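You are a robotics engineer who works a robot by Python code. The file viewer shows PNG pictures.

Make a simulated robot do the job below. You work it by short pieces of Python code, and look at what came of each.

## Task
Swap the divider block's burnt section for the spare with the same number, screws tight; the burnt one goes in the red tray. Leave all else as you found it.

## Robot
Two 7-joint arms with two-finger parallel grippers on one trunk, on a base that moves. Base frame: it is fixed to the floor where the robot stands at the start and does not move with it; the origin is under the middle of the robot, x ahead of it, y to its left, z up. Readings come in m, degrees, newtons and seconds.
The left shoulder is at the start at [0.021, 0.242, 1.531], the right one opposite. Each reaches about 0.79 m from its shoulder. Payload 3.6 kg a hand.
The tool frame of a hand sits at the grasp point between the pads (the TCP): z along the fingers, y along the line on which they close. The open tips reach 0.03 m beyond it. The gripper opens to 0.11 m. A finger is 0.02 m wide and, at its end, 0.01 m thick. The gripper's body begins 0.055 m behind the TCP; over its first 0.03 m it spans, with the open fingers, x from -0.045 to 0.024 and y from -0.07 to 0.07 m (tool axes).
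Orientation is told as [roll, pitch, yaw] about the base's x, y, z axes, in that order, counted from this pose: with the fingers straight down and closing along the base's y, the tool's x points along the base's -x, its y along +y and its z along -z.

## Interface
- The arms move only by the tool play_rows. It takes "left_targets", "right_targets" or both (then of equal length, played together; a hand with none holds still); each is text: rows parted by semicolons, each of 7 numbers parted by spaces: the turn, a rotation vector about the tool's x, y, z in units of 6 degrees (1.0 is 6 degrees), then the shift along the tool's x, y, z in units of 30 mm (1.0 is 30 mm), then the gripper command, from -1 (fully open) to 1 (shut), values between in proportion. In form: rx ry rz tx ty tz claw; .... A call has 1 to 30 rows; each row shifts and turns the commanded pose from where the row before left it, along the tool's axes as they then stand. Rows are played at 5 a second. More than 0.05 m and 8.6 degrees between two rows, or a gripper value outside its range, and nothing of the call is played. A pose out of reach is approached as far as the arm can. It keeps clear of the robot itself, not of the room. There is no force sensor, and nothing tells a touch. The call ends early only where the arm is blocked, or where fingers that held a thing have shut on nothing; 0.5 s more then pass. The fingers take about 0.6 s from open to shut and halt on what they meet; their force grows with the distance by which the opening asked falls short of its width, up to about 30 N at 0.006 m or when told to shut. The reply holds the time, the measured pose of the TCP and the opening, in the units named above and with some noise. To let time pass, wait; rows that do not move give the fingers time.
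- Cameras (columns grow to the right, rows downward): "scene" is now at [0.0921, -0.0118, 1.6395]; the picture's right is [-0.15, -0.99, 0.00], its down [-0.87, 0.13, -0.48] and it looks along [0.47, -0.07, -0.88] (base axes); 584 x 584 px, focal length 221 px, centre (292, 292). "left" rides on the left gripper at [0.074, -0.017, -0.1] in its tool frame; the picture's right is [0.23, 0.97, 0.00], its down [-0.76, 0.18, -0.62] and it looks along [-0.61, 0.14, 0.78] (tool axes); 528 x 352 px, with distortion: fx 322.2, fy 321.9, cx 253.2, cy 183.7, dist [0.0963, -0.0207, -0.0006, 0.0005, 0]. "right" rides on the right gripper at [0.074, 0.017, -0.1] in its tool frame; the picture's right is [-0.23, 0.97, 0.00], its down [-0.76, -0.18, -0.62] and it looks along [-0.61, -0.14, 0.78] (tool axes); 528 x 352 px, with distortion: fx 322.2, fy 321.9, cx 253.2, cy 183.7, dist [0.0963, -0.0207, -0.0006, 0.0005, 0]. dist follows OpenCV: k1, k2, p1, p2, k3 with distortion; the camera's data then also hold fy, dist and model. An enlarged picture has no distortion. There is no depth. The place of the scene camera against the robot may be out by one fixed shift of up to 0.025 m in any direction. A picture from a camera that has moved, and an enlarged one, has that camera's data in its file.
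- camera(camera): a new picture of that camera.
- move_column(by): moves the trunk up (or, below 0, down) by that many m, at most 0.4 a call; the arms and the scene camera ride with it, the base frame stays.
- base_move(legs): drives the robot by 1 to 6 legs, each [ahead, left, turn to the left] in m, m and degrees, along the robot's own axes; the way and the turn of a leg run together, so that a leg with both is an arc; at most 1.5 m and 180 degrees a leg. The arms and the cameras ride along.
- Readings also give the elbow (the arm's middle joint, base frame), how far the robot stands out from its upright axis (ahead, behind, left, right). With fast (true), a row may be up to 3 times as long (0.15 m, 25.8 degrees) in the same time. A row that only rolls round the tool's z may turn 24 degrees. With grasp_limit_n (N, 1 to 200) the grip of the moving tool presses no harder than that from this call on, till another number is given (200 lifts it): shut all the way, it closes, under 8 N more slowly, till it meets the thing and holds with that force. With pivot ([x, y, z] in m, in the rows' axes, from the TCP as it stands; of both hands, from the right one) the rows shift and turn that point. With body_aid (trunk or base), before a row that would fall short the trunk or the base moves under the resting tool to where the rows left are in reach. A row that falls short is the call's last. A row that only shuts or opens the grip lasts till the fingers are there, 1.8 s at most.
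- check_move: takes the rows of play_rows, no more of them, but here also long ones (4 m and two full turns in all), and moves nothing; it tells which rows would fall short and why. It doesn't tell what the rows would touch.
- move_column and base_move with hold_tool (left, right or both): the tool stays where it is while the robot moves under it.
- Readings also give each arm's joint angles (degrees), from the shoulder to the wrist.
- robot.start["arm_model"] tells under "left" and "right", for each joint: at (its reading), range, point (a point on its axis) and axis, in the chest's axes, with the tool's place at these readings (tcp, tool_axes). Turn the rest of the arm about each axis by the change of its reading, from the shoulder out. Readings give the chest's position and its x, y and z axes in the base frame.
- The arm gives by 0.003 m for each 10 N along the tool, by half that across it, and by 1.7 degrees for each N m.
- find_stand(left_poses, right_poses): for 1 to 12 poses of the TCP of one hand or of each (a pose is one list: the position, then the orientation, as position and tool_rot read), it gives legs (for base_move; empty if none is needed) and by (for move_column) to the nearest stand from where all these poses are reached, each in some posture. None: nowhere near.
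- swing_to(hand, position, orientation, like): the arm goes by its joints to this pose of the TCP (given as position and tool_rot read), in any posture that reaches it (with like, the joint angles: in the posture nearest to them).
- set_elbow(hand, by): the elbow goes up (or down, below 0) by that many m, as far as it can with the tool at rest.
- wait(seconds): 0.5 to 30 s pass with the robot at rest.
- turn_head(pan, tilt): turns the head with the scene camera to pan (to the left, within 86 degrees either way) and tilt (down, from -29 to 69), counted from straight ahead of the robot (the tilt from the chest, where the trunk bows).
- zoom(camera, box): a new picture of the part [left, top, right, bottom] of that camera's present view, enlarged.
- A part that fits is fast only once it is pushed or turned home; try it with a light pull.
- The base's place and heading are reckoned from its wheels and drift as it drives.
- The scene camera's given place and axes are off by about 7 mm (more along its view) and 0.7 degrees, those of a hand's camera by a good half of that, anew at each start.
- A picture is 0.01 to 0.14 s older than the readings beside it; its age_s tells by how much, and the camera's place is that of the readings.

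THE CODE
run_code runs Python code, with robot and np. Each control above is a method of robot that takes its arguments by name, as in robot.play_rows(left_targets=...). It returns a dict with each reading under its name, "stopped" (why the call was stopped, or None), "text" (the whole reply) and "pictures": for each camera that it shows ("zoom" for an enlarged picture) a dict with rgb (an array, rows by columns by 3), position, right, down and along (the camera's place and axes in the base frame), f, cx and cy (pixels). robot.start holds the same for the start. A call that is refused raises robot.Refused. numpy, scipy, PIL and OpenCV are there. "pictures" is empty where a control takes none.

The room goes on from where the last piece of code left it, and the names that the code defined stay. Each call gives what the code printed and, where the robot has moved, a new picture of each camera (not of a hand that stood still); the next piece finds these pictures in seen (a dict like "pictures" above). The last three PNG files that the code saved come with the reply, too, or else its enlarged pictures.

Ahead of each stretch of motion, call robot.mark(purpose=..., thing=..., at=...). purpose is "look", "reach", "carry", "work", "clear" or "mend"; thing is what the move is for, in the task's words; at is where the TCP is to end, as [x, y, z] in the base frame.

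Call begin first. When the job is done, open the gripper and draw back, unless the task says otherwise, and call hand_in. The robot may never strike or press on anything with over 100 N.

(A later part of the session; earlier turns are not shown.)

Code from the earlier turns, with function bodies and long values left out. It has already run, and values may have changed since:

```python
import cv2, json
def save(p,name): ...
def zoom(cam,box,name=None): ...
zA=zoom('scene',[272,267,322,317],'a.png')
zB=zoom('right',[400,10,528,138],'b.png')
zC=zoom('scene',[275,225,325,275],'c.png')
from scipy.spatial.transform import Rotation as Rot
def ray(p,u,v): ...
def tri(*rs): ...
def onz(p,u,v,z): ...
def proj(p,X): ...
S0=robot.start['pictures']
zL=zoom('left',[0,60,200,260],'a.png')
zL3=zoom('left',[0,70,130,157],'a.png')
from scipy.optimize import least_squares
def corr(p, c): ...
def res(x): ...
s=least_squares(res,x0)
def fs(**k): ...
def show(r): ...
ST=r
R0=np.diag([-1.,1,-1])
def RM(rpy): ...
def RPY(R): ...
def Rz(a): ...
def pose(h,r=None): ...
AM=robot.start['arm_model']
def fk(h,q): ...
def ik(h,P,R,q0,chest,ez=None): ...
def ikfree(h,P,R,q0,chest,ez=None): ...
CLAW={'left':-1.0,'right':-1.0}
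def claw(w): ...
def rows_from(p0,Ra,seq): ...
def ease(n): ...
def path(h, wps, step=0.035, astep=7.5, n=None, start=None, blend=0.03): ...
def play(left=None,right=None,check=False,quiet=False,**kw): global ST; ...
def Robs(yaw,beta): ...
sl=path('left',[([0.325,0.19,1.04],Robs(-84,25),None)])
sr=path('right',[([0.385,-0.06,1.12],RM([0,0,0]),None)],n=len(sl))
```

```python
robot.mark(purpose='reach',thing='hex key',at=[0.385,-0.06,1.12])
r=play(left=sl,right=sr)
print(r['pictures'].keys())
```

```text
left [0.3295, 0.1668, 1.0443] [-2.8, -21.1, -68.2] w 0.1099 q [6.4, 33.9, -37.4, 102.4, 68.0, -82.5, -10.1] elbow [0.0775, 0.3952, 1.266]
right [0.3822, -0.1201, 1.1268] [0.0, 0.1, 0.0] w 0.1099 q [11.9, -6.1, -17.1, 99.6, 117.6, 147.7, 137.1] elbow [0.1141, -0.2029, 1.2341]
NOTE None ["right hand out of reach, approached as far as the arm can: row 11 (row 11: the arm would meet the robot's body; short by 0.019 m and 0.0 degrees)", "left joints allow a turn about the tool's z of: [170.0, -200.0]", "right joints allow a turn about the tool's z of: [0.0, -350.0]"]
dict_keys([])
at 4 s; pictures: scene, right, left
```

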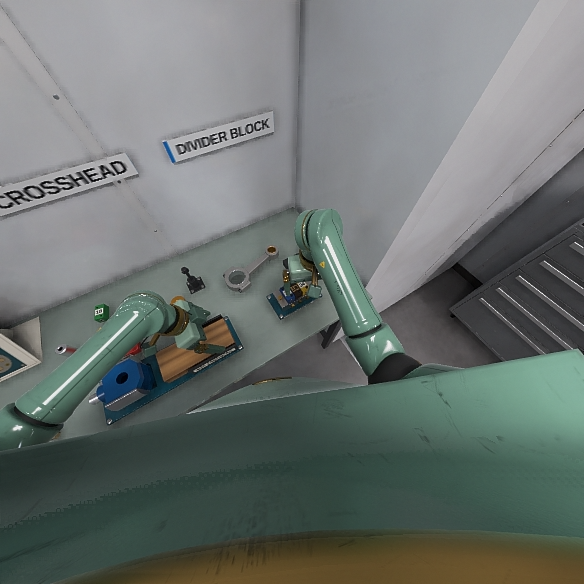

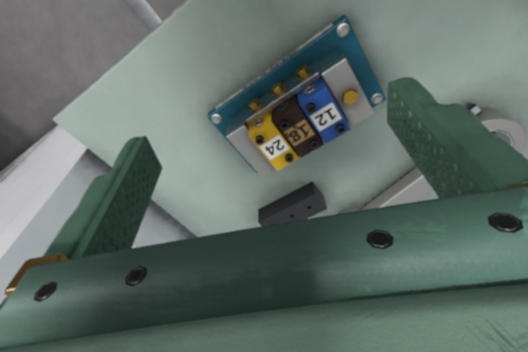

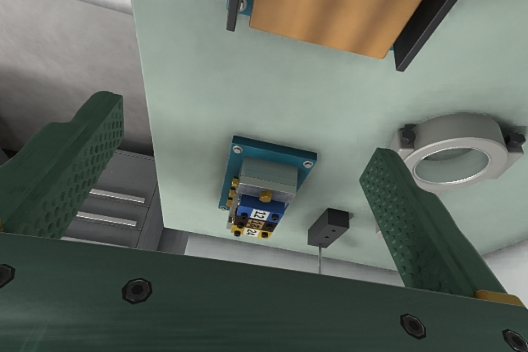

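```python
def zat(cam,X,k=6,name=None,c=None):
    p=robot.camera(camera=cam)['pictures'][cam]
    u,v=proj(corr(p,CAL[cam]),X) if len(X)==3 else X
    H,W=p['rgb'].shape[:2];w,h=W/k,H/k
    u=min(max(u,w/2),W-w/2);v=min(max(v,h/2),H-h/2)
    z=zoom(cam,[int(round(u-w/2)),int(round(v-h/2)),int(round(u+w/2)),int(round(v+h/2))],name);z['cam']=cam
    return z
CAL={'scene':s.x[0:6].copy(),'left':s.x[6:12].copy(),'right':s.x[12:18].copy()}
def big(p,name,k=2,box=None,gamma=1.0,pts=()):
    im=p['rgb'];x0=y0=0
    if box: x0,y0=box[:2];im=im[box[1]:box[3],box[0]:box[2]]
    im=cv2.resize(im,None,fx=k,fy=k,interpolation=cv2.INTER_CUBIC)
    im=(255*(im/255.)**gamma).astype(np.uint8)
    for q in pts:
        cv2.drawMarker(im,(int(round((q[0]-x0)*k)),int(round((q[1]-y0)*k))),(255,0,0),cv2.MARKER_CROSS,9,1)
    if name: save(im,name)
    return im
r1=zat('right',(297,105),2.7);big(r1,'a.png',2,gamma=.8)
l1=zat('left',(285,205),2.4);big(l1,'b.png',2,gamma=.8)
s1=zat('scene',(170,340),3,'c.png')
```

```text
at 4 s; pictures: a.png, b.png, c.png
```

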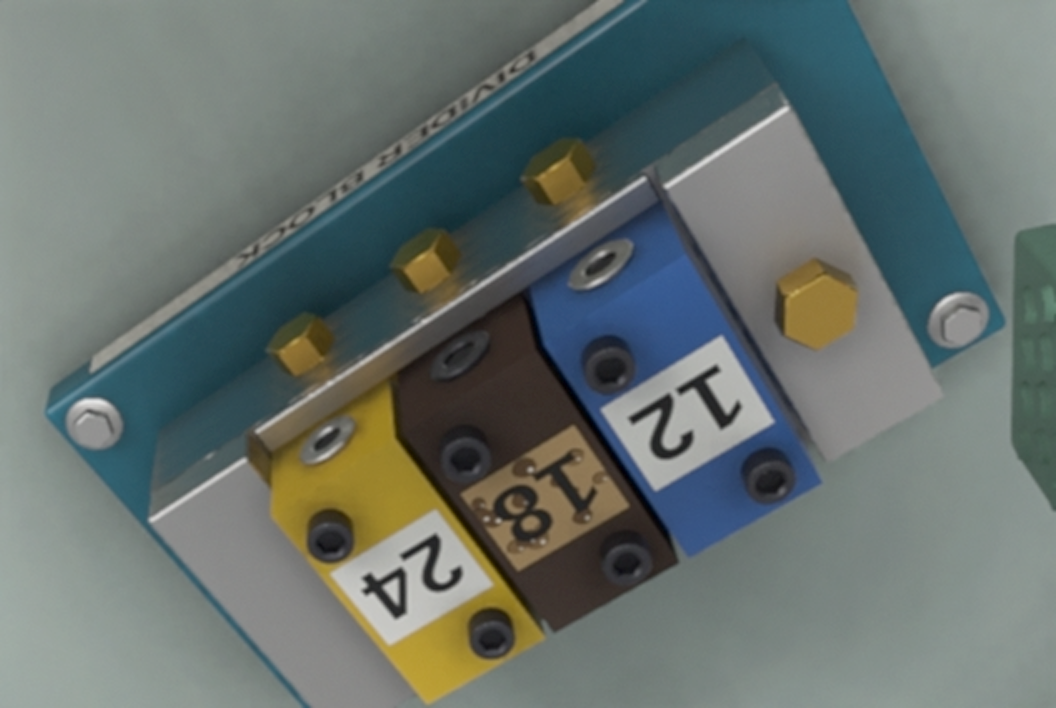

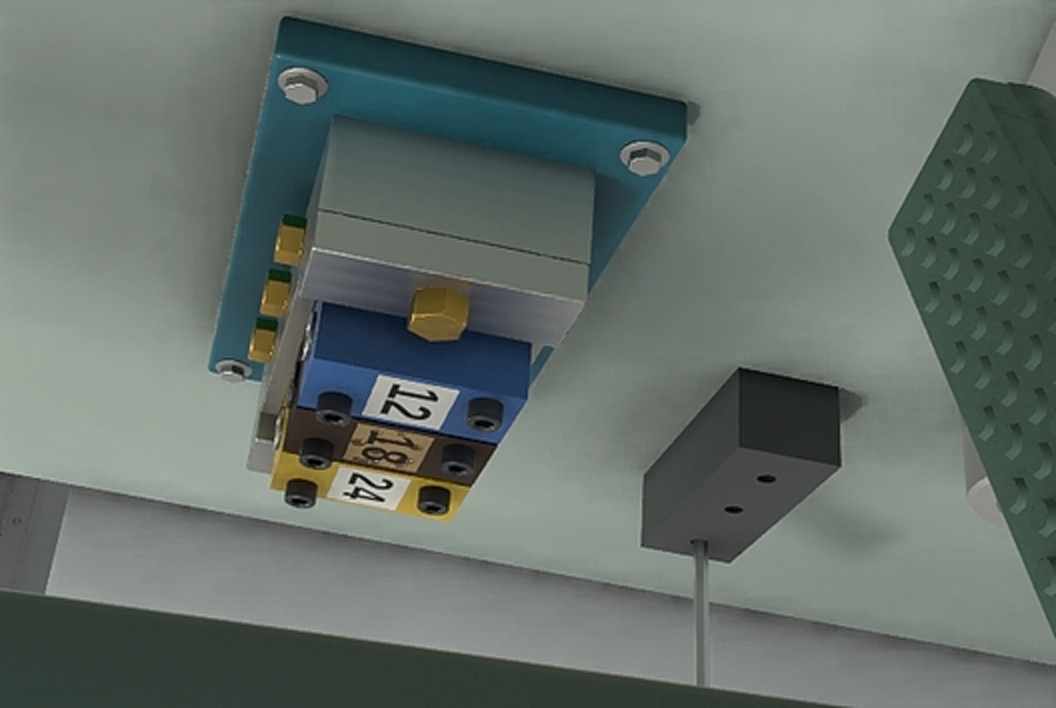

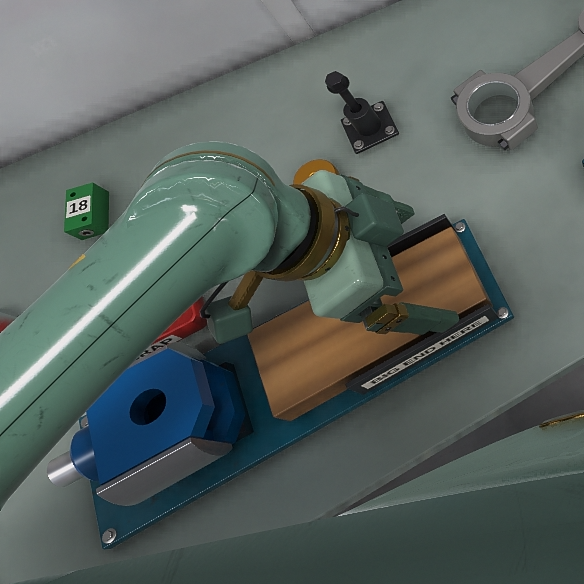

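```python
r1b=zat('right',(300,134),6);big(r1b,'a.png',2,gamma=.6)
l1b=zat('left',(256,214),5.5);big(l1b,'b.png',2,gamma=.7)
r1c=zat('right',(293,203),6);big(r1c,'c.png',2,gamma=.6)
```

```text
at 4 s; pictures: a.png, b.png, c.png
```

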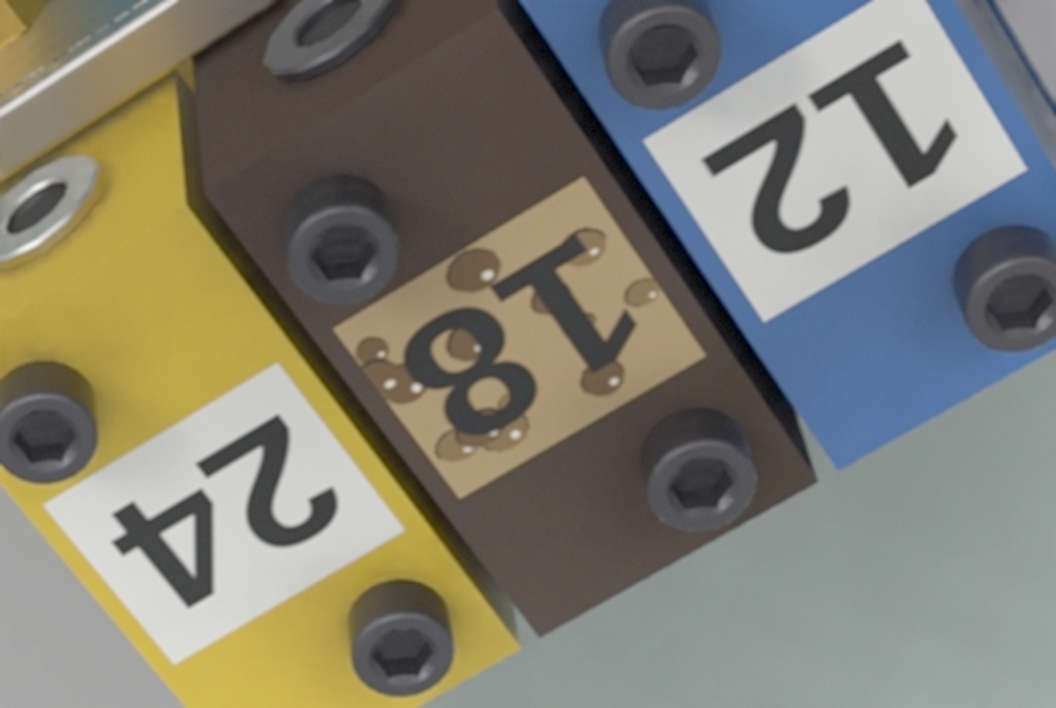

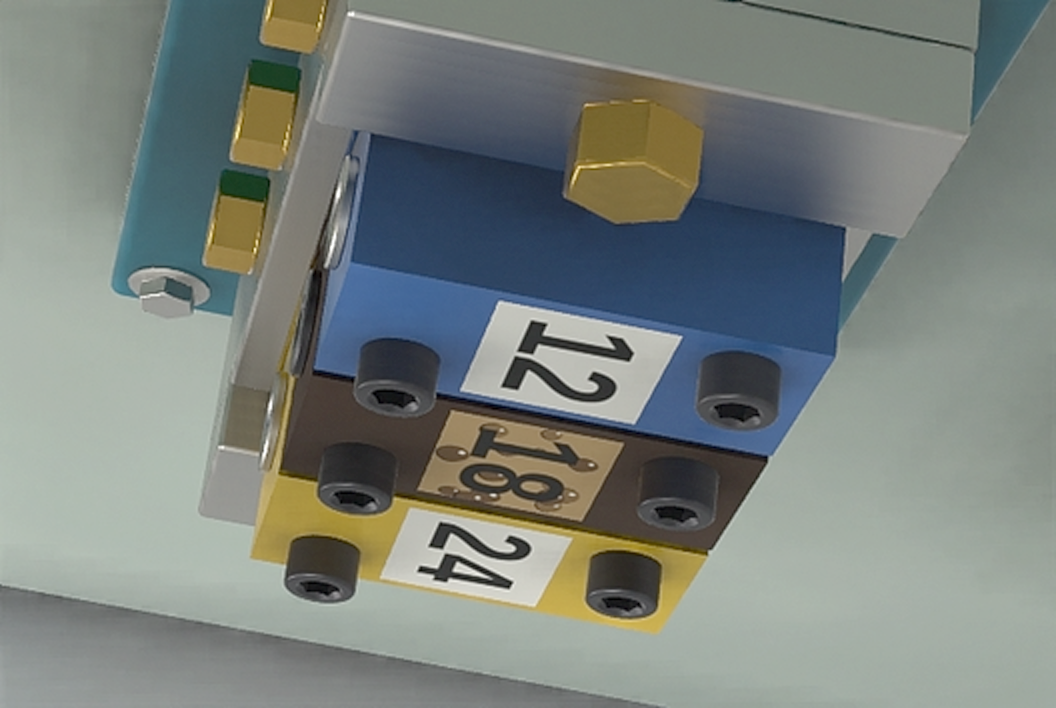

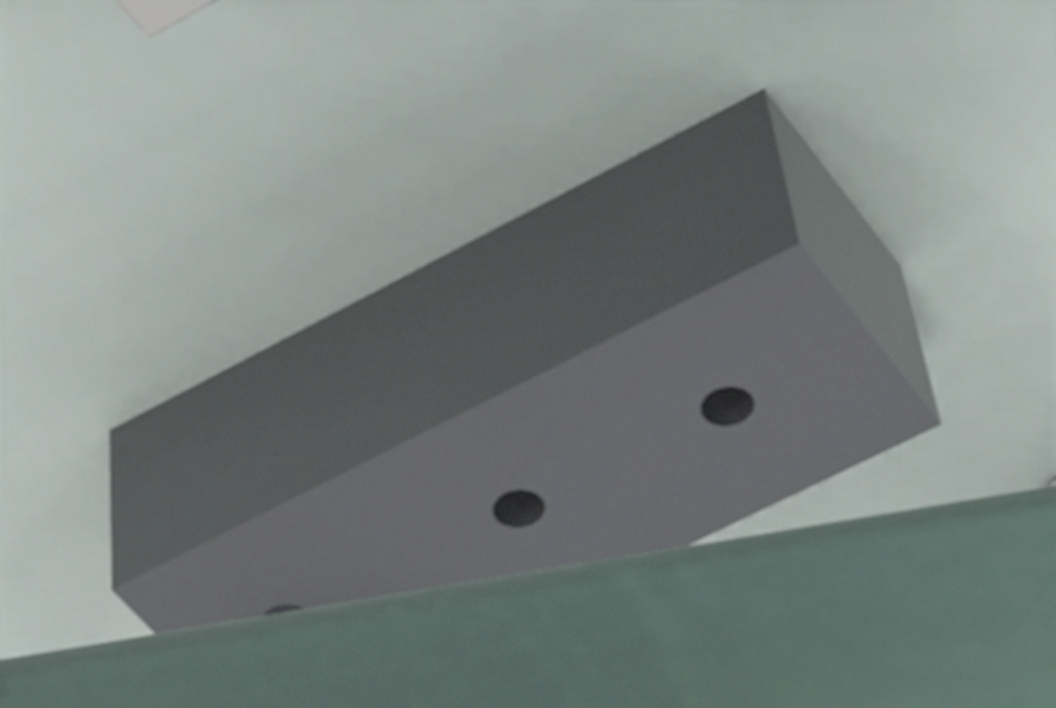

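```python
OBS=[]  # (name, picture, u, v, view id, stand id, sigma px)
def add(p,view,stand,d,k=2,cam=None,sig=0.8,box=(0,0)):
    if cam: p['cam']=cam
    for n,(u,v) in d.items(): OBS.append((n,p,u/k+box[0],v/k+box[1],view,stand,sig))
add(r1b,'r1',0,{'L12NR':(644,140),'L12FR':(764,322),'L12FL':(1028,170),'L18NL':(584,177),'L18NR':(333,327),'L18FR':(459,499),'L18FL':(706,355),'L24NL':(277,364),'L24NR':(44,504),'L24FR':(174,664),'L24FL':(404,529),'12FR':(838,470),'18FL':(816,481),'18FR':(540,638),'18n':(343,255),'18f':(701,486),'12n':(662,56),'24f':(402,653),'24n':(43,437)})
add(l1b,'l1',0,{'L12NL':(499,301),'L12FL':(683,335),'L12FR':(641,425),'L12NR':(461,391),'L18NL':(453,409),'L18FL':(626,441),'L18FR':(586,521),'L18NR':(418,490),'L24NL':(411,507),'L24FL':(574,536),'L24FR':(536,607),'L24NR':(380,578),'12FL':(836,356),'12FR':(772,453),'18FL':(768,458),'18FR':(709,550),'24FR':(655,633),'12n':(395,397),'12f':(737,411),'18n':(355,498),'18f':(675,514),'24n':(320,587),'24f':(621,602),'brass':(631,193),'bRN':(167,308)})
add(r1c,'r1',0,{'HtNL':(798,243),'HtFL':(941,423),'HtNR':(113,588),'HbNL':(765,89),'HbNR':(110,431),'HbFL':(901,266),'h1':(727,406),'h2':(519,508)})
add(l1,'l1',0,{'HbNL':(739,368),'HbFL':(838,386),'HtNL':(740,448),'HtFL':(840,465),'HtNR':(641,546),'HbNR':(644,474),'h1':(766,479),'h2':(733,510),'h3':(699,543),'bLN':(301,93),'bLF':(645,165)})
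add(r1,'r1',0,{'bRN':(91,428),'bLF':(961,324),'brass':(817,312),'L12NL':(722,336),'12FL':(822,483),'24FR':(427,704),'12f':(770,481)})
add(zA,'s0',0,{'12n':(235,311),'12f':(130,236),'18n':(323,264),'18f':(218,189),'24n':(411,216),'24f':(306,145),'bRN':(562,304),'bLN':(113,552),'brass':(99,338),'12FL':(94,226),'24FR':(349,100)},1,'scene',1.2)
add(zC,'s0',0,{'HtFL':(96,402),'HtNL':(148,472),'HtNR':(385,354),'h1':(170,413),'h2':(242,378),'h3':(325,338),'HbNL':(149,520),'HbNR':(381,405),'HbFL':(98,452)},1,'scene',1.2)
add(zB,'r0',0,{'12n':(424,184),'12f':(486,246),'18n':(332,235),'bRN':(62,228)},1,'right',1.5)
add(zL3,'l0',0,{'bLN':(459,80)},1,'left',1.5);add(zL,'l0',0,{'bLF':(300,191)},1,'left',1.5)
robot.mark(purpose='reach',thing='hex key',at=[0.512,-0.232,1.127])
r=robot.base_move(legs=[[0.148,-0.065,-6]]);print(r['text']);ST=r
```

```text
time_s: 6.5
left_position: [0.4889, 0.0597, 1.0441]
left_tool_rot: [-2.8, -21.2, -74.2]
left_grip_width: 0.1099
left_joint angles: [6.4, 33.8, -37.4, 102.4, 68.0, -82.6, -9.9]
left_elbow: [0.267, 0.3155, 1.2652]
right_position: [0.5087, -0.2327, 1.1273]
right_tool_rot: [-0.1, 0.0, -6.1]
right_grip_width: 0.1099
right_joint angles: [13.3, -1.8, -21.2, 99.6, 123.5, 147.7, 142.4]
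right_elbow: [0.2405, -0.3081, 1.232]
trunk travel left (down, up): [-0.644, 0.119]
robot x, y, heading: [0.1458, -0.0752, -6.1]
stands out: [0.433, 0.311, 0.479, 0.298]
chest position: [0.1484, -0.0745, 1.5305]
chest axes: [[0.9941, -0.1083, -0.0025], [0.1083, 0.9941, -0.0006], [0.0026, 0.0003, 1.0]]
head pan, tilt: [-8.4, 61.4]
at 6 s; pictures: scene, right, left
```

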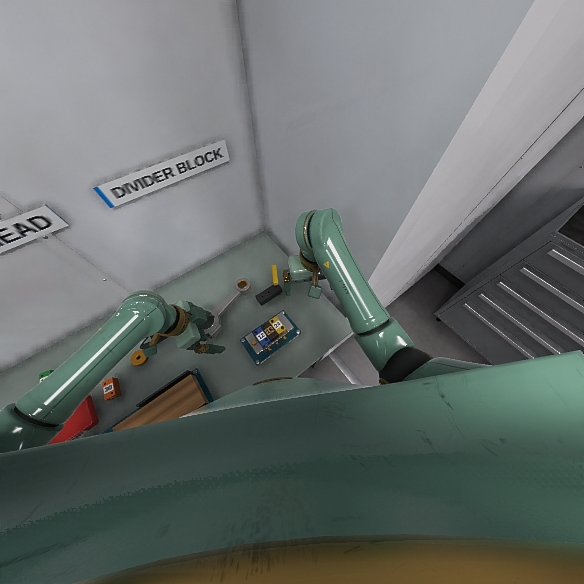

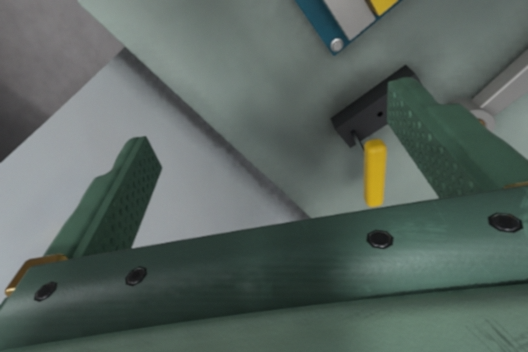

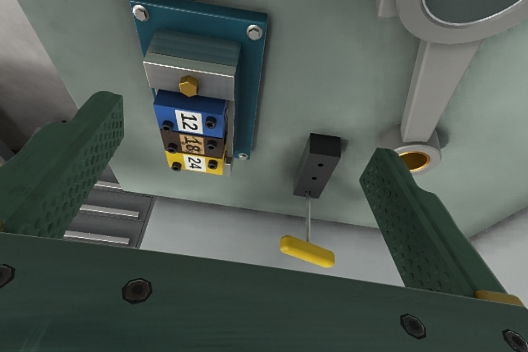

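```python
r2=zat('right',(368,150),2.8);big(r2,'a.png',2,gamma=.7)
l2=zat('left',(313,200),2.4);big(l2,'b.png',2,gamma=.7)
l2b=zat('left',(192,128),3.4);big(l2b,'c.png',2,gamma=.7)
s2=zat('scene',(271,335),9);s2b=zat('scene',(270,285),9)
```

```text
at 6 s; pictures: a.png, b.png, c.png
```

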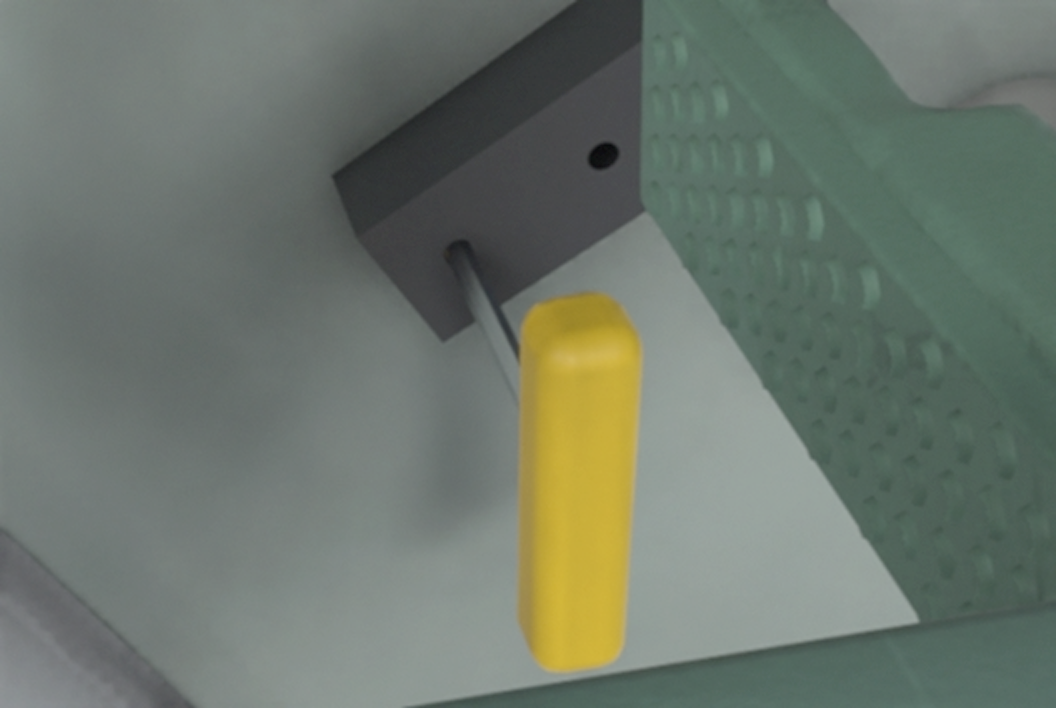

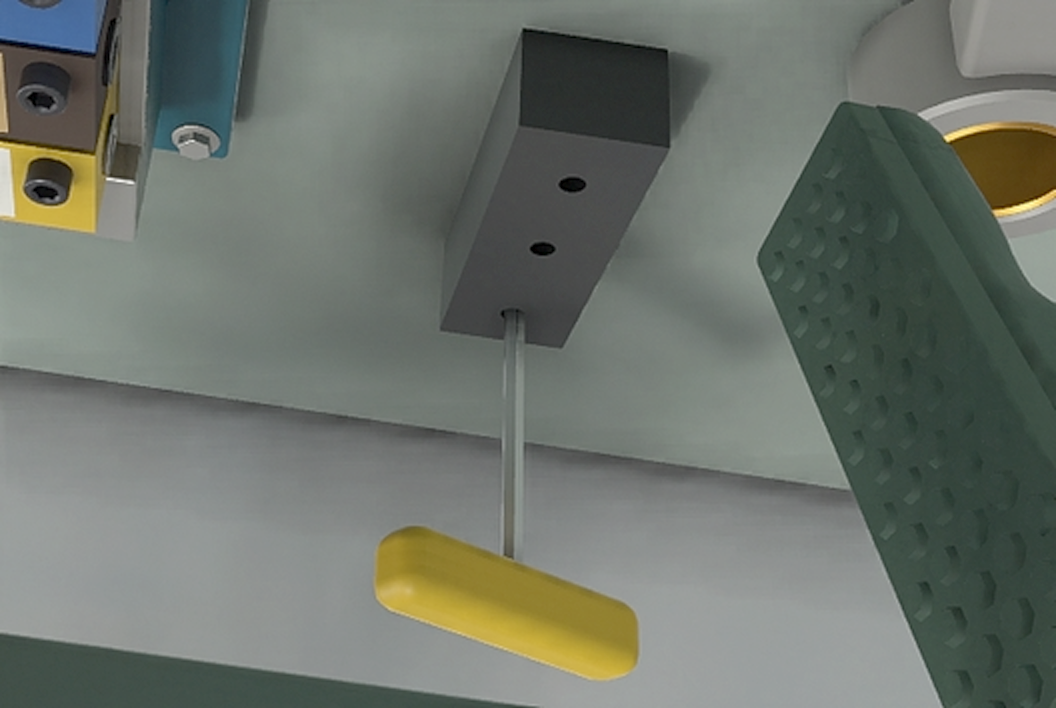

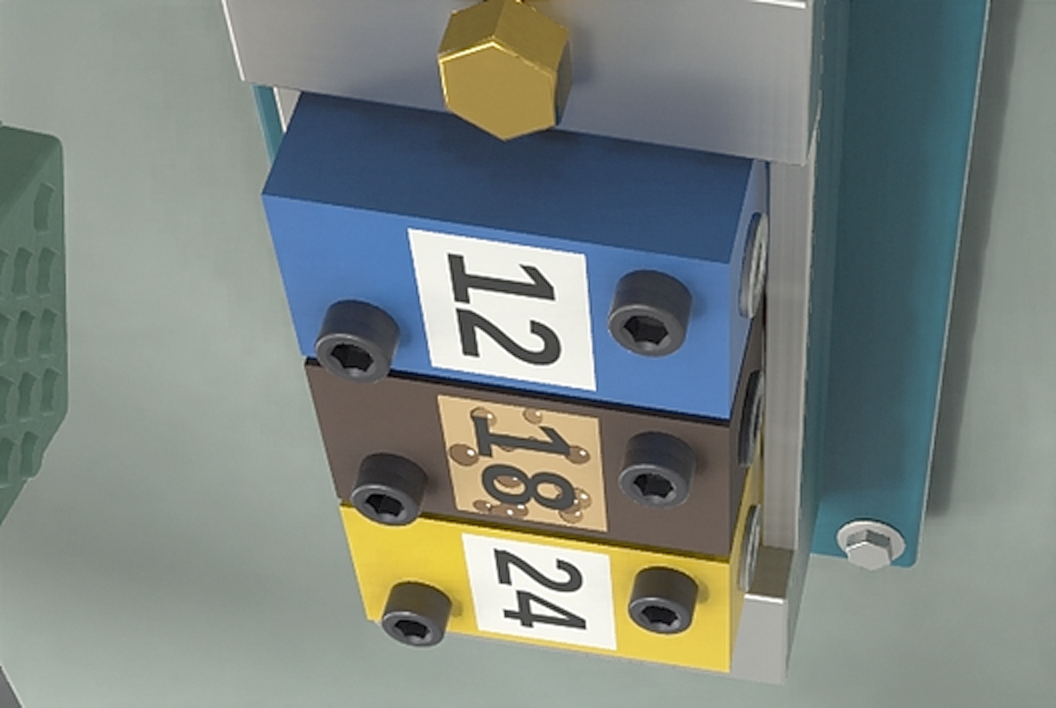

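```python
big(s2,'a.png',2,gamma=.7);big(s2b,'b.png',2,gamma=.7)
l2c=zat('left',(308,225),4);big(l2c,'c.png',2,gamma=.8)
```

```text
at 6 s; pictures: a.png, b.png, c.png
```

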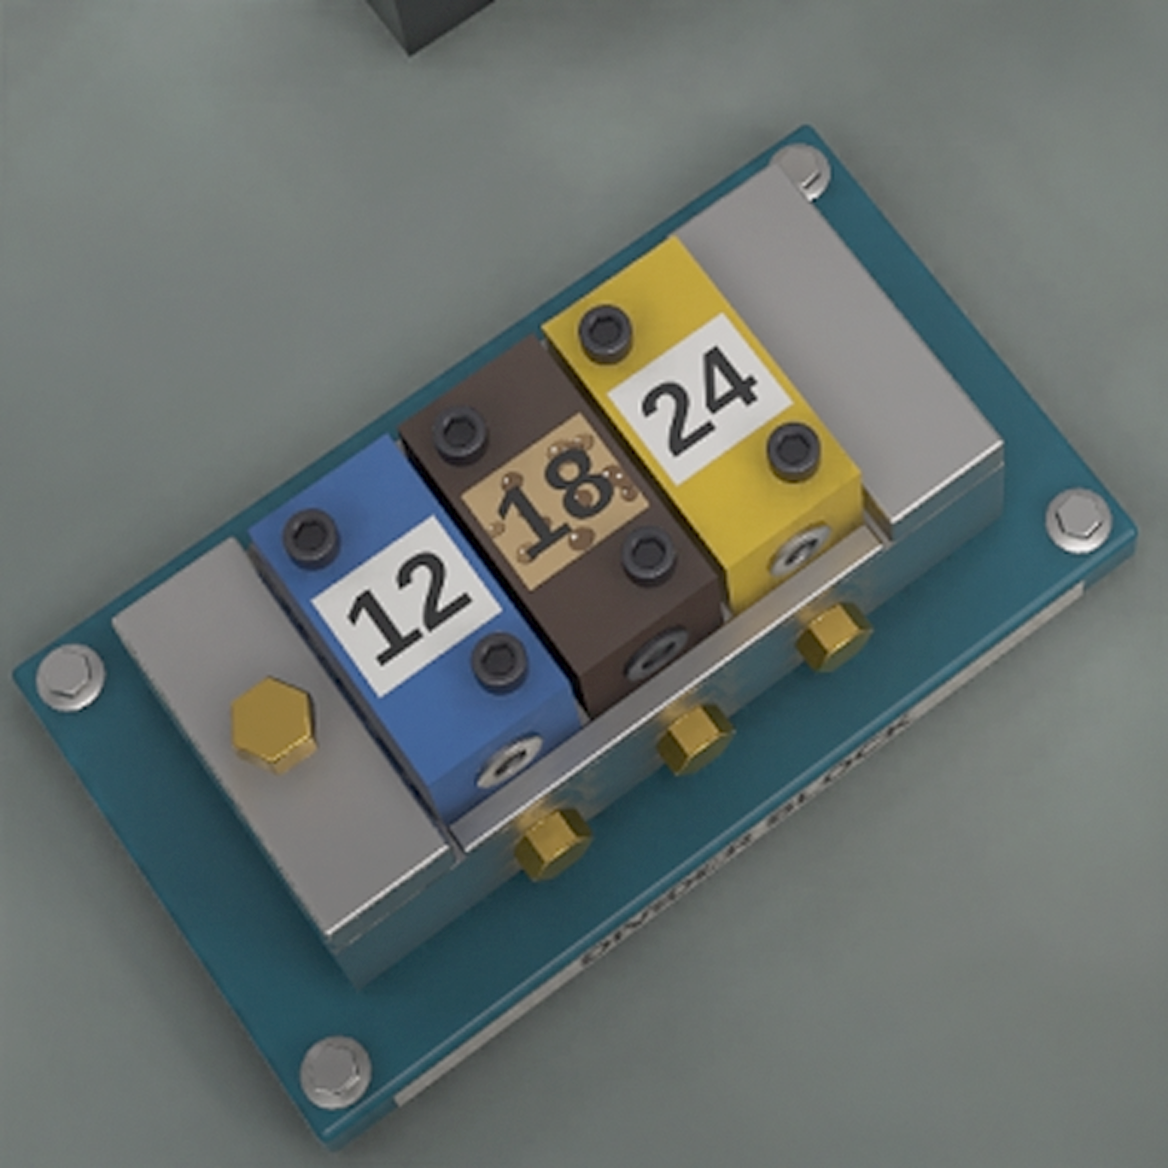

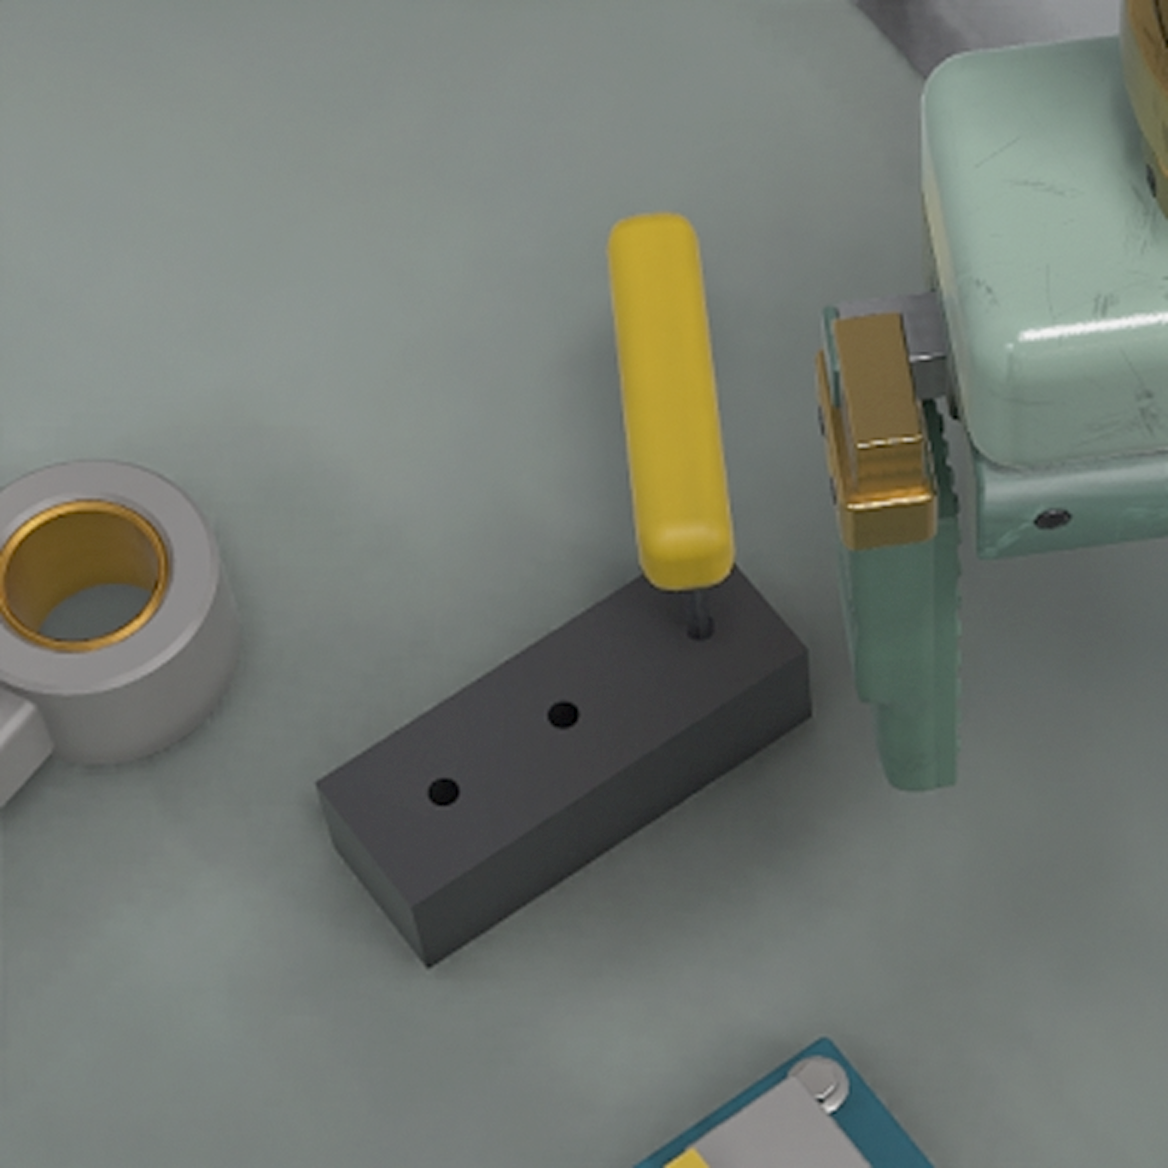

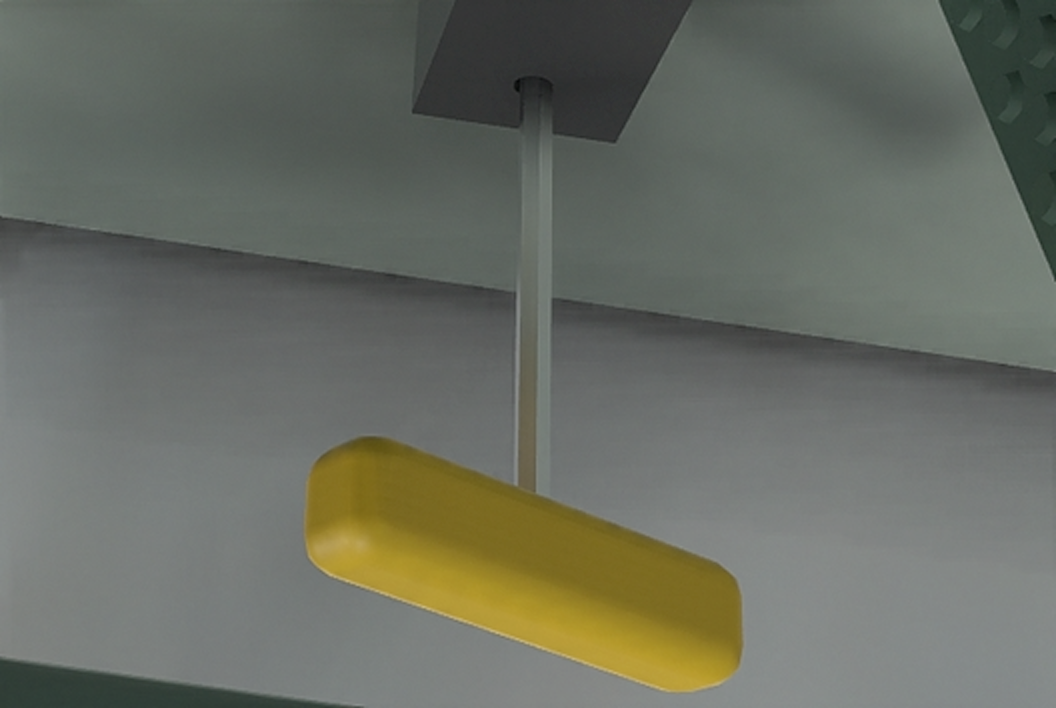

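```python
add(r2,'r2',1,{'HbNR':(332,176),'HtNR':(357,238),'HtFR':(443,342),'h2':(603,156),'h3':(458,253)})
add(l2,'l2',1,{'HbNL':(523,28),'HbFL':(667,49),'HtNL':(519,124),'HtFL':(670,147),'HtNR':(440,329),'HtFR':(562,348),'h1':(572,184),'h2':(542,249),'h3':(513,314),'bRF':(195,148)})
add(l2b,'l2',1,{'L12NL':(408,229),'L12FL':(585,254),'L12FR':(597,391),'L12NR':(432,366),'L18NL':(438,394),'L18FL':(599,418),'L18FR':(608,532),'L18NR':(457,509),'L24NL':(462,533),'L24FL':(610,556),'L24FR':(617,650),'L24NR':(478,629),'12FL':(730,263),'12FR':(729,417),'18FL':(729,423),'18FR':(728,555),'24FR':(728,672),'12NL':(262,195),'18NL':(304,364),'24NL':(339,505),'12n':(352,356),'12f':(648,331),'18n':(384,503),'18f':(655,484),'24n':(413,626),'24f':(661,613),'brass':(498,90),'bRF':(868,555)})
add(s2,'s2',1,{'L12NL':(380,697),'L12FL':(312,598),'L12FR':(433,517),'L12NR':(503,613),'L18NL':(531,593),'L18FL':(461,497),'L18FR':(579,414),'L18NR':(652,509),'L24NL':(678,484),'L24FL':(608,392),'L24FR':(722,313),'L24NR':(795,403),'12FL':(248,527),'12FR':(388,432),'18FL':(395,427),'18FR':(531,333),'24FR':(673,235),'12NL':(425,786),'12n':(310,534),'12f':(310,534),'18n':(648,551),'18f':(460,431),'24n':(794,447),'24f':(604,330),'brass':(271,720),'bRN':(1079,518),'bLN':(334,1072),'bLF':(69,675),'HbNL':(411,55)},sig=1.2)
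OBS[:]=[o for o in OBS if not(o[0]=='12n' and o[4]=='s2')];add(s2,'s2',1,{'12n':(499,659)},sig=1.2)
add(s2b,'s2',1,{'HtFL':(316,785),'HtNL':(412,905),'HbNL':(429,968),'HtNR':(807,648),'HbNR':(812,715),'h1':(443,792),'h2':(563,715),'h3':(699,627)},sig=1.2)
def ortho(p):
    if 'Rc' not in p:
        U,_,Vt=np.linalg.svd(np.array([p['right'],p['down'],p['along']]).T);p['Rc']=U@Vt
    return p['Rc']
CAMS=['scene','left','right'];PT={};VIEW={}
LEVEL=[['L12NL','L12FL','L12FR','L12NR','L18NL','L18FL','L18FR','L18NR','L24NL','L24FL','L24FR','L24NR'],['HtNL','HtFL','HtNR','HtFR','h1','h2','h3'],['bLN','bLF','bRN','bRF'],['HbNL','HbFL','HbNR']]
def BA(cur=1,vp=0.0003,vr=0.001,verbose=True):
    global PT,VIEW
    cnt={}
    for o in OBS: cnt.setdefault(o[0],set()).add(o[4])
    nm=[n for n in cnt if len(cnt[n])>1];O=[o for o in OBS if o[0] in nm];vs=sorted({o[4] for o in O});ns=max(o[5] for o in O)+1
    ip=np.array([nm.index(o[0]) for o in O]);iv=np.array([vs.index(o[4]) for o in O]);ic=np.array([CAMS.index(o[1]['cam']) for o in O]);ist=np.array([o[5] for o in O])
    Rc=np.array([ortho(o[1]) for o in O]);Pc=np.array([o[1]['position'] for o in O]);f=np.array([o[1]['f'] for o in O]);uv=np.array([[o[2]-o[1]['cx'],o[3]-o[1]['cy']] for o in O]);sg=np.array([o[6] for o in O])
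    a=18;b=a+6*len(vs);c=b+3*ns;c0=np.array([.5,-.1,0])
    def res(x):
        C=x[:a].reshape(3,6);V=x[a:b].reshape(-1,6);S=x[b:c].reshape(-1,3);P=x[c:].reshape(-1,3)
        X=Rot.from_rotvec(S[ist,2:3]*[0,0,1]).apply(P[ip]-c0)+c0+S[ist]*[1,1,0]
        cc=C[ic]+V[iv];d=np.einsum('nji,nj->ni',Rc,X-Pc)-cc[:,:3];d=Rot.from_rotvec(-cc[:,3:]).apply(d)
        e=(d[:,:2]/d[:,2:]*f[:,None]-uv)/sg[:,None]
        pr=[(C/np.array([[.014]*3+[.01]*3,[.003]*3+[.005]*3,[.003]*3+[.005]*3])).ravel(),(V/np.array([vp]*3+[vr]*3)).ravel(),(S/np.where(np.arange(ns)==cur,1e-5,0.01)[:,None]).ravel()]
        for g in LEVEL:
            z=np.array([P[nm.index(n),2] for n in g if n in nm]);pr.append((z-z.mean())/0.0002)
        return np.concatenate([e.ravel()]+pr)
    P0=[PT[n] if n in PT else tri(*[ray(corr(o[1],CAL[o[1]['cam']]),o[2],o[3]) for o in O if o[0]==n])[0] for n in nm]
    x0=np.concatenate([CAL[k] for k in CAMS]+[np.zeros(c-a)]+P0)
    s=least_squares(res,x0,x_scale=0.001,loss='soft_l1',f_scale=2.5);x=s.x
    sd=np.sqrt(np.diag(np.linalg.inv(s.jac.T@s.jac)))
    for i,k in enumerate(CAMS): CAL[k]=x[6*i:6*i+6].copy();print(k,CAL[k]*1000,'sd',(sd[6*i:6*i+6]*1000).round(1))
    PT={n:x[c+3*i:c+3*i+3] for i,n in enumerate(nm)};VIEW={v:x[a+6*i:a+6*i+6] for i,v in enumerate(vs)}
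    e=s.fun[:2*len(O)].reshape(-1,2);print('rms',np.sqrt((e**2).mean()),'stands',x[b:c]*1000,'bad',[(o[0],o[4],ee.round(1)) for o,ee in zip(O,e) if np.abs(ee).max()>2.5])
    if verbose:
        for v in vs: print(v,(VIEW[v]*1000).round(2))
        for i,n in enumerate(nm):
            if n[0]!='L' or n[1:3]=='18':print(n,PT[n],(sd[c+3*i:c+3*i+3]*1000).round(1))
BA()
```

```text
scene [10.2916  3.7913 16.5098 -3.1288  9.6432  3.841 ] sd [2.7 2.6 3.5 2.8 3.2 3. ]
left [-1.7166 -3.4279  0.784   2.5303  2.7937  3.7244] sd [1.3 2.2 1.7 2.  3.  2.5]
right [-6.5998  3.6178 -6.053   0.7717 -4.6672  0.0527] sd [1.7 2.  1.9 2.5 2.9 2.5]
rms 0.5980183717312483 stands [ 2.7001 -0.8147 -0.4527 -0.      0.      0.    ] bad [('12FL', 's0', array([0.1, 4.8]))]
l0 [-0.    0.08  0.01 -0.34  0.   -0.1 ]
l1 [-0.15 -0.46 -0.04  1.11 -0.52  0.64]
l2 [ 0.14  0.3   0.04 -0.59  0.64 -0.38]
r0 [ 0.12  0.04  0.   -0.22  0.53  0.19]
r1 [-0.05  0.24 -0.03 -0.83 -0.18  0.3 ]
r2 [-0.12 -0.25 -0.02  1.13 -0.53 -0.5 ]
s0 [ 0.13 -0.02  0.04 -0.26  0.99 -0.  ]
s2 [-0.13  0.02 -0.03  0.23 -0.88  0.04]
L18NL [ 0.4705 -0.0923  0.9212] [1.1 1.2 2.7]
L18NR [ 0.4803 -0.1165  0.9212] [1.1 1.2 2.7]
L18FR [ 0.5011 -0.1081  0.9211] [1.  1.2 2.7]
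L18FL [ 0.491  -0.0839  0.9211] [1.  1.1 2.7]
12FR [ 0.5061 -0.0733  0.9207] [1.  1.1 2.7]
18FL [ 0.507  -0.0753  0.9204] [1.  1.1 2.7]
18FR [ 0.5181 -0.1029  0.9211] [1.  1.2 2.7]
18n [ 0.4702 -0.1142  0.9266] [1.1 1.2 2.7]
18f [ 0.5012 -0.0863  0.9265] [1.  1.2 2.7]
12n [ 0.4579 -0.0846  0.9265] [1.1 1.1 2.7]
24f [ 0.5134 -0.116   0.9262] [1.  1.2 2.7]
24n [ 0.4825 -0.1439  0.9264] [1.1 1.3 2.7]
12FL [ 0.4949 -0.0457  0.9208] [1.  1.1 2.7]
24FR [ 0.5305 -0.1329  0.9208] [1.  1.3 2.8]
12f [ 0.4889 -0.0566  0.9265] [1.  1.1 2.7]
brass [ 0.4618 -0.0428  0.913 ] [1.1 1.1 2.7]
bRN [ 0.4757 -0.198   0.8661] [1.2 1.5 2.9]
HtNL [ 0.615  -0.0908  0.878 ] [1.1 1.2 3. ]
HtFL [ 0.648  -0.0769  0.878 ] [1.2 1.2 3. ]
HtNR [ 0.6532 -0.1833  0.878 ] [1.3 1.6 3. ]
HbNL [ 0.615  -0.0907  0.848 ] [1.1 1.3 3.1]
HbNR [ 0.6534 -0.1835  0.8479] [1.3 1.6 3.1]
HbFL [ 0.648  -0.0768  0.848 ] [1.2 1.2 3.1]
h1 [ 0.6392 -0.1024  0.878 ] [1.1 1.3 3. ]
h2 [ 0.6507 -0.1302  0.8781] [1.2 1.4 3. ]
h3 [ 0.6642 -0.1628  0.878 ] [1.3 1.6 3. ]
bLN [ 0.4096 -0.0383  0.8661] [1.2 1.1 2.9]
bLF [ 0.4952 -0.0028  0.866 ] [1.  1.  2.9]
HtFR [ 0.6864 -0.1697  0.878 ] [1.4 1.6 3. ]
12NL [ 0.4408 -0.0673  0.9215] [1.1 1.2 2.7]
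at 6 s; pictures: none, as the robot has not moved
```

```python
fr1=zat('right',(128,180),3);fr2=zat('right',(425,125),3);fl1=zat('left',(90,135),3);fl2=zat('left',(398,195),3)
save(np.vstack([big(fr1,None,2,gamma=.8),big(fr2,None,2,gamma=.8)]),'a.png')
save(np.vstack([big(fl1,None,2,gamma=.7),big(fl2,None,2,gamma=.7)]),'b.png')
```

```text
at 6 s; pictures: a.png, b.png
```

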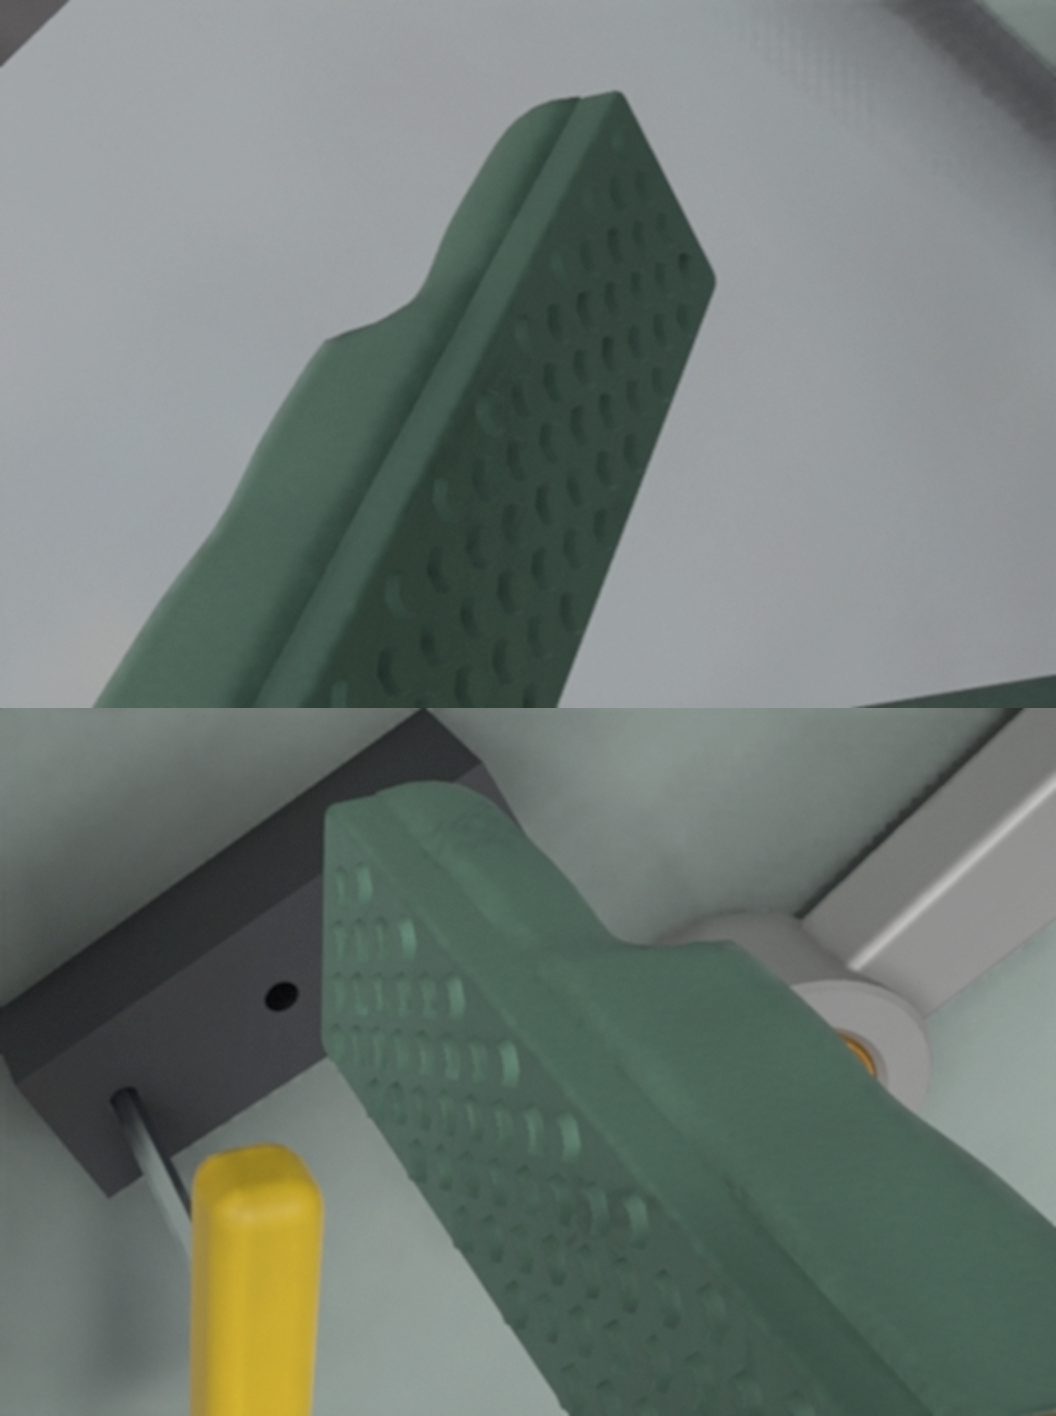

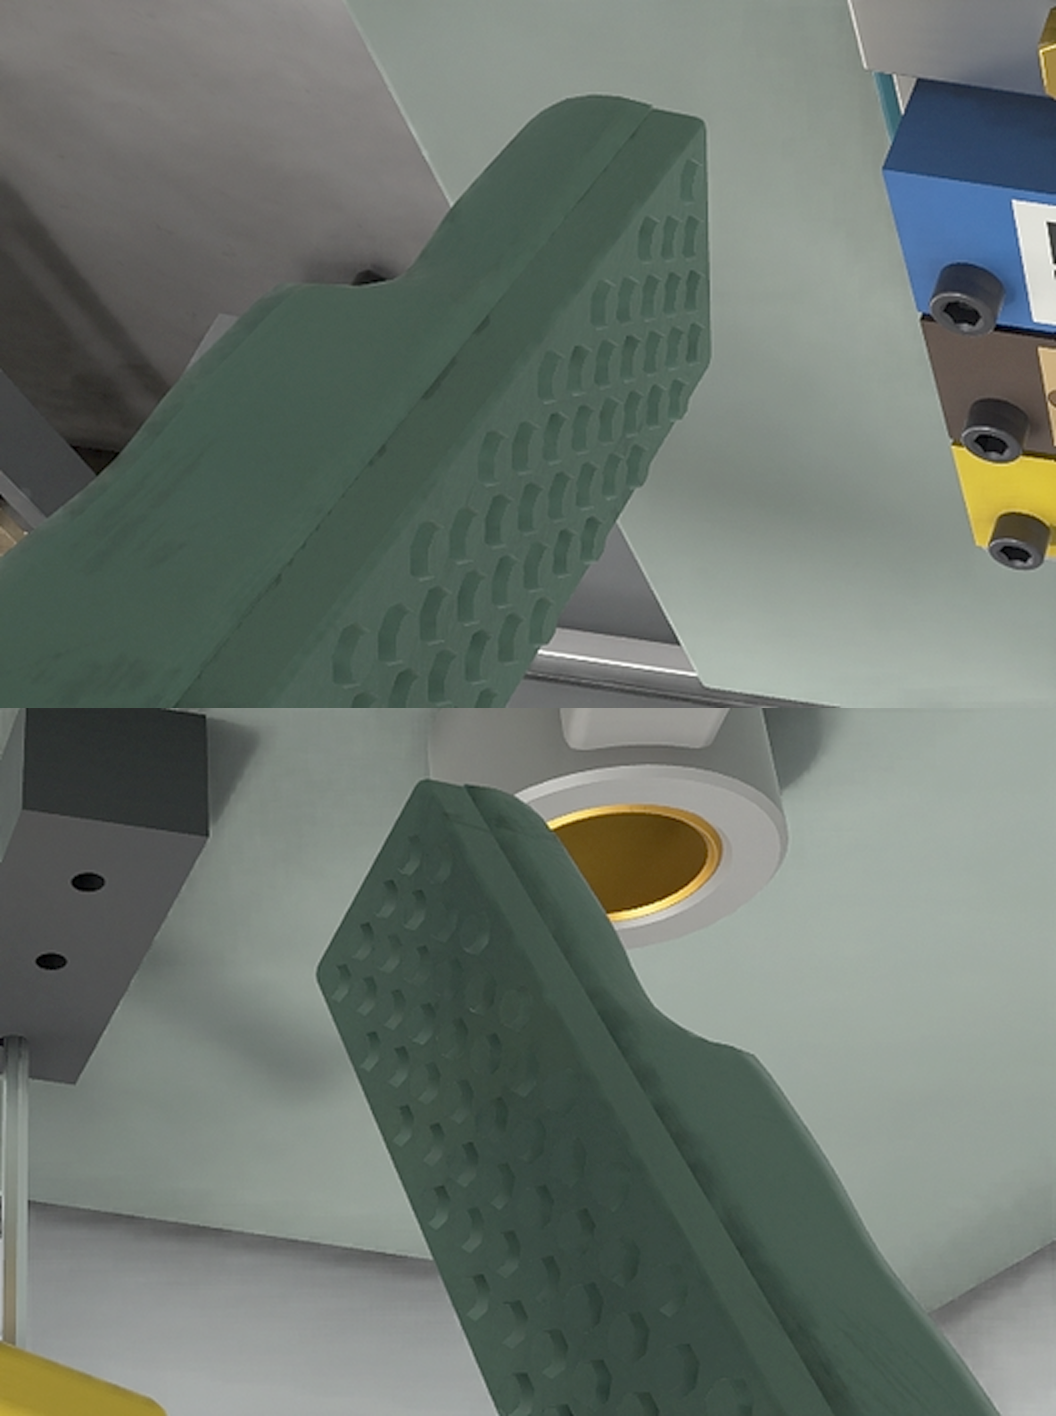

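```python
MT={}
for h in ('left','right'):
    L=[]
    for st,p in ((robot.start,S0[h]),(ST,seen[h]),(ST,{'left':fl1,'right':fr1}[h])):
        P,R=pose(h,st);t=R.T@(p['position']-P);Rr=R.T@ortho(p);L.append((t,Rr));print(h,t,Rot.from_matrix(Rr).as_rotvec(degrees=True))
    MT[h]=(np.mean([l[0] for l in L],0),Rot.from_matrix([l[1] for l in L]).mean().as_matrix())
FING=[('right',fr1,1,-1,622,89),('right',fr1,-1,-1,718,281),('right',fr2,1,1,326,97),('right',fr2,-1,1,321,336),('left',fl1,1,-1,705,118),('left',fl1,-1,-1,711,366),('left',fl2,1,1,421,70),('left',fl2,-1,1,314,266)]
def intool(p,h=None):
    h=h or p['cam'];q=dict(p);q.pop('Rc',None);q['position']=MT[h][0];q['right'],q['down'],q['along']=MT[h][1].T;return corr(q,CAL[h])
for h,p,sx,sy,u,v in FING:
    o,d=ray(intool(p),u/2,v/2);print(h,sx,sy,o+d*(0.03-o[2])/d[2],o+d*(sy*.0555-o[1])/d[1])
```

```text
left [ 0.075  -0.0167 -0.0995] [-32.5196 -25.7706  73.8192]
left [ 0.0738 -0.0177 -0.1006] [-32.4216 -25.689   73.7884]
left [ 0.0738 -0.0177 -0.1006] [-32.4216 -25.689   73.7884]
right [ 0.0745  0.017  -0.1   ] [-27.4417 -34.6091  98.7134]
right [ 0.0732  0.0193 -0.1   ] [-27.4848 -34.3787  98.9223]
right [ 0.0732  0.0193 -0.1   ] [-27.4848 -34.3787  98.9223]
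right 1 -1 [ 0.0108 -0.0564  0.03  ] [ 0.0116 -0.0555  0.0282]
right -1 -1 [-0.0088 -0.0565  0.03  ] [-0.0076 -0.0555  0.0281]
right 1 1 [0.0109 0.0556 0.03  ] [0.011  0.0555 0.0298]
right -1 1 [-0.0085  0.0555  0.03  ] [-0.0085  0.0555  0.03  ]
left 1 -1 [ 0.0109 -0.0583  0.03  ] [ 0.0156 -0.0555  0.0208]
left -1 -1 [-0.009  -0.0581  0.03  ] [-0.0032 -0.0555  0.0213]
left 1 1 [0.0112 0.0544 0.03  ] [0.0103 0.0555 0.0319]
left -1 1 [-0.0083  0.0544  0.03  ] [-0.0096  0.0555  0.0319]
at 6 s; pictures: none, as the robot has not moved
```

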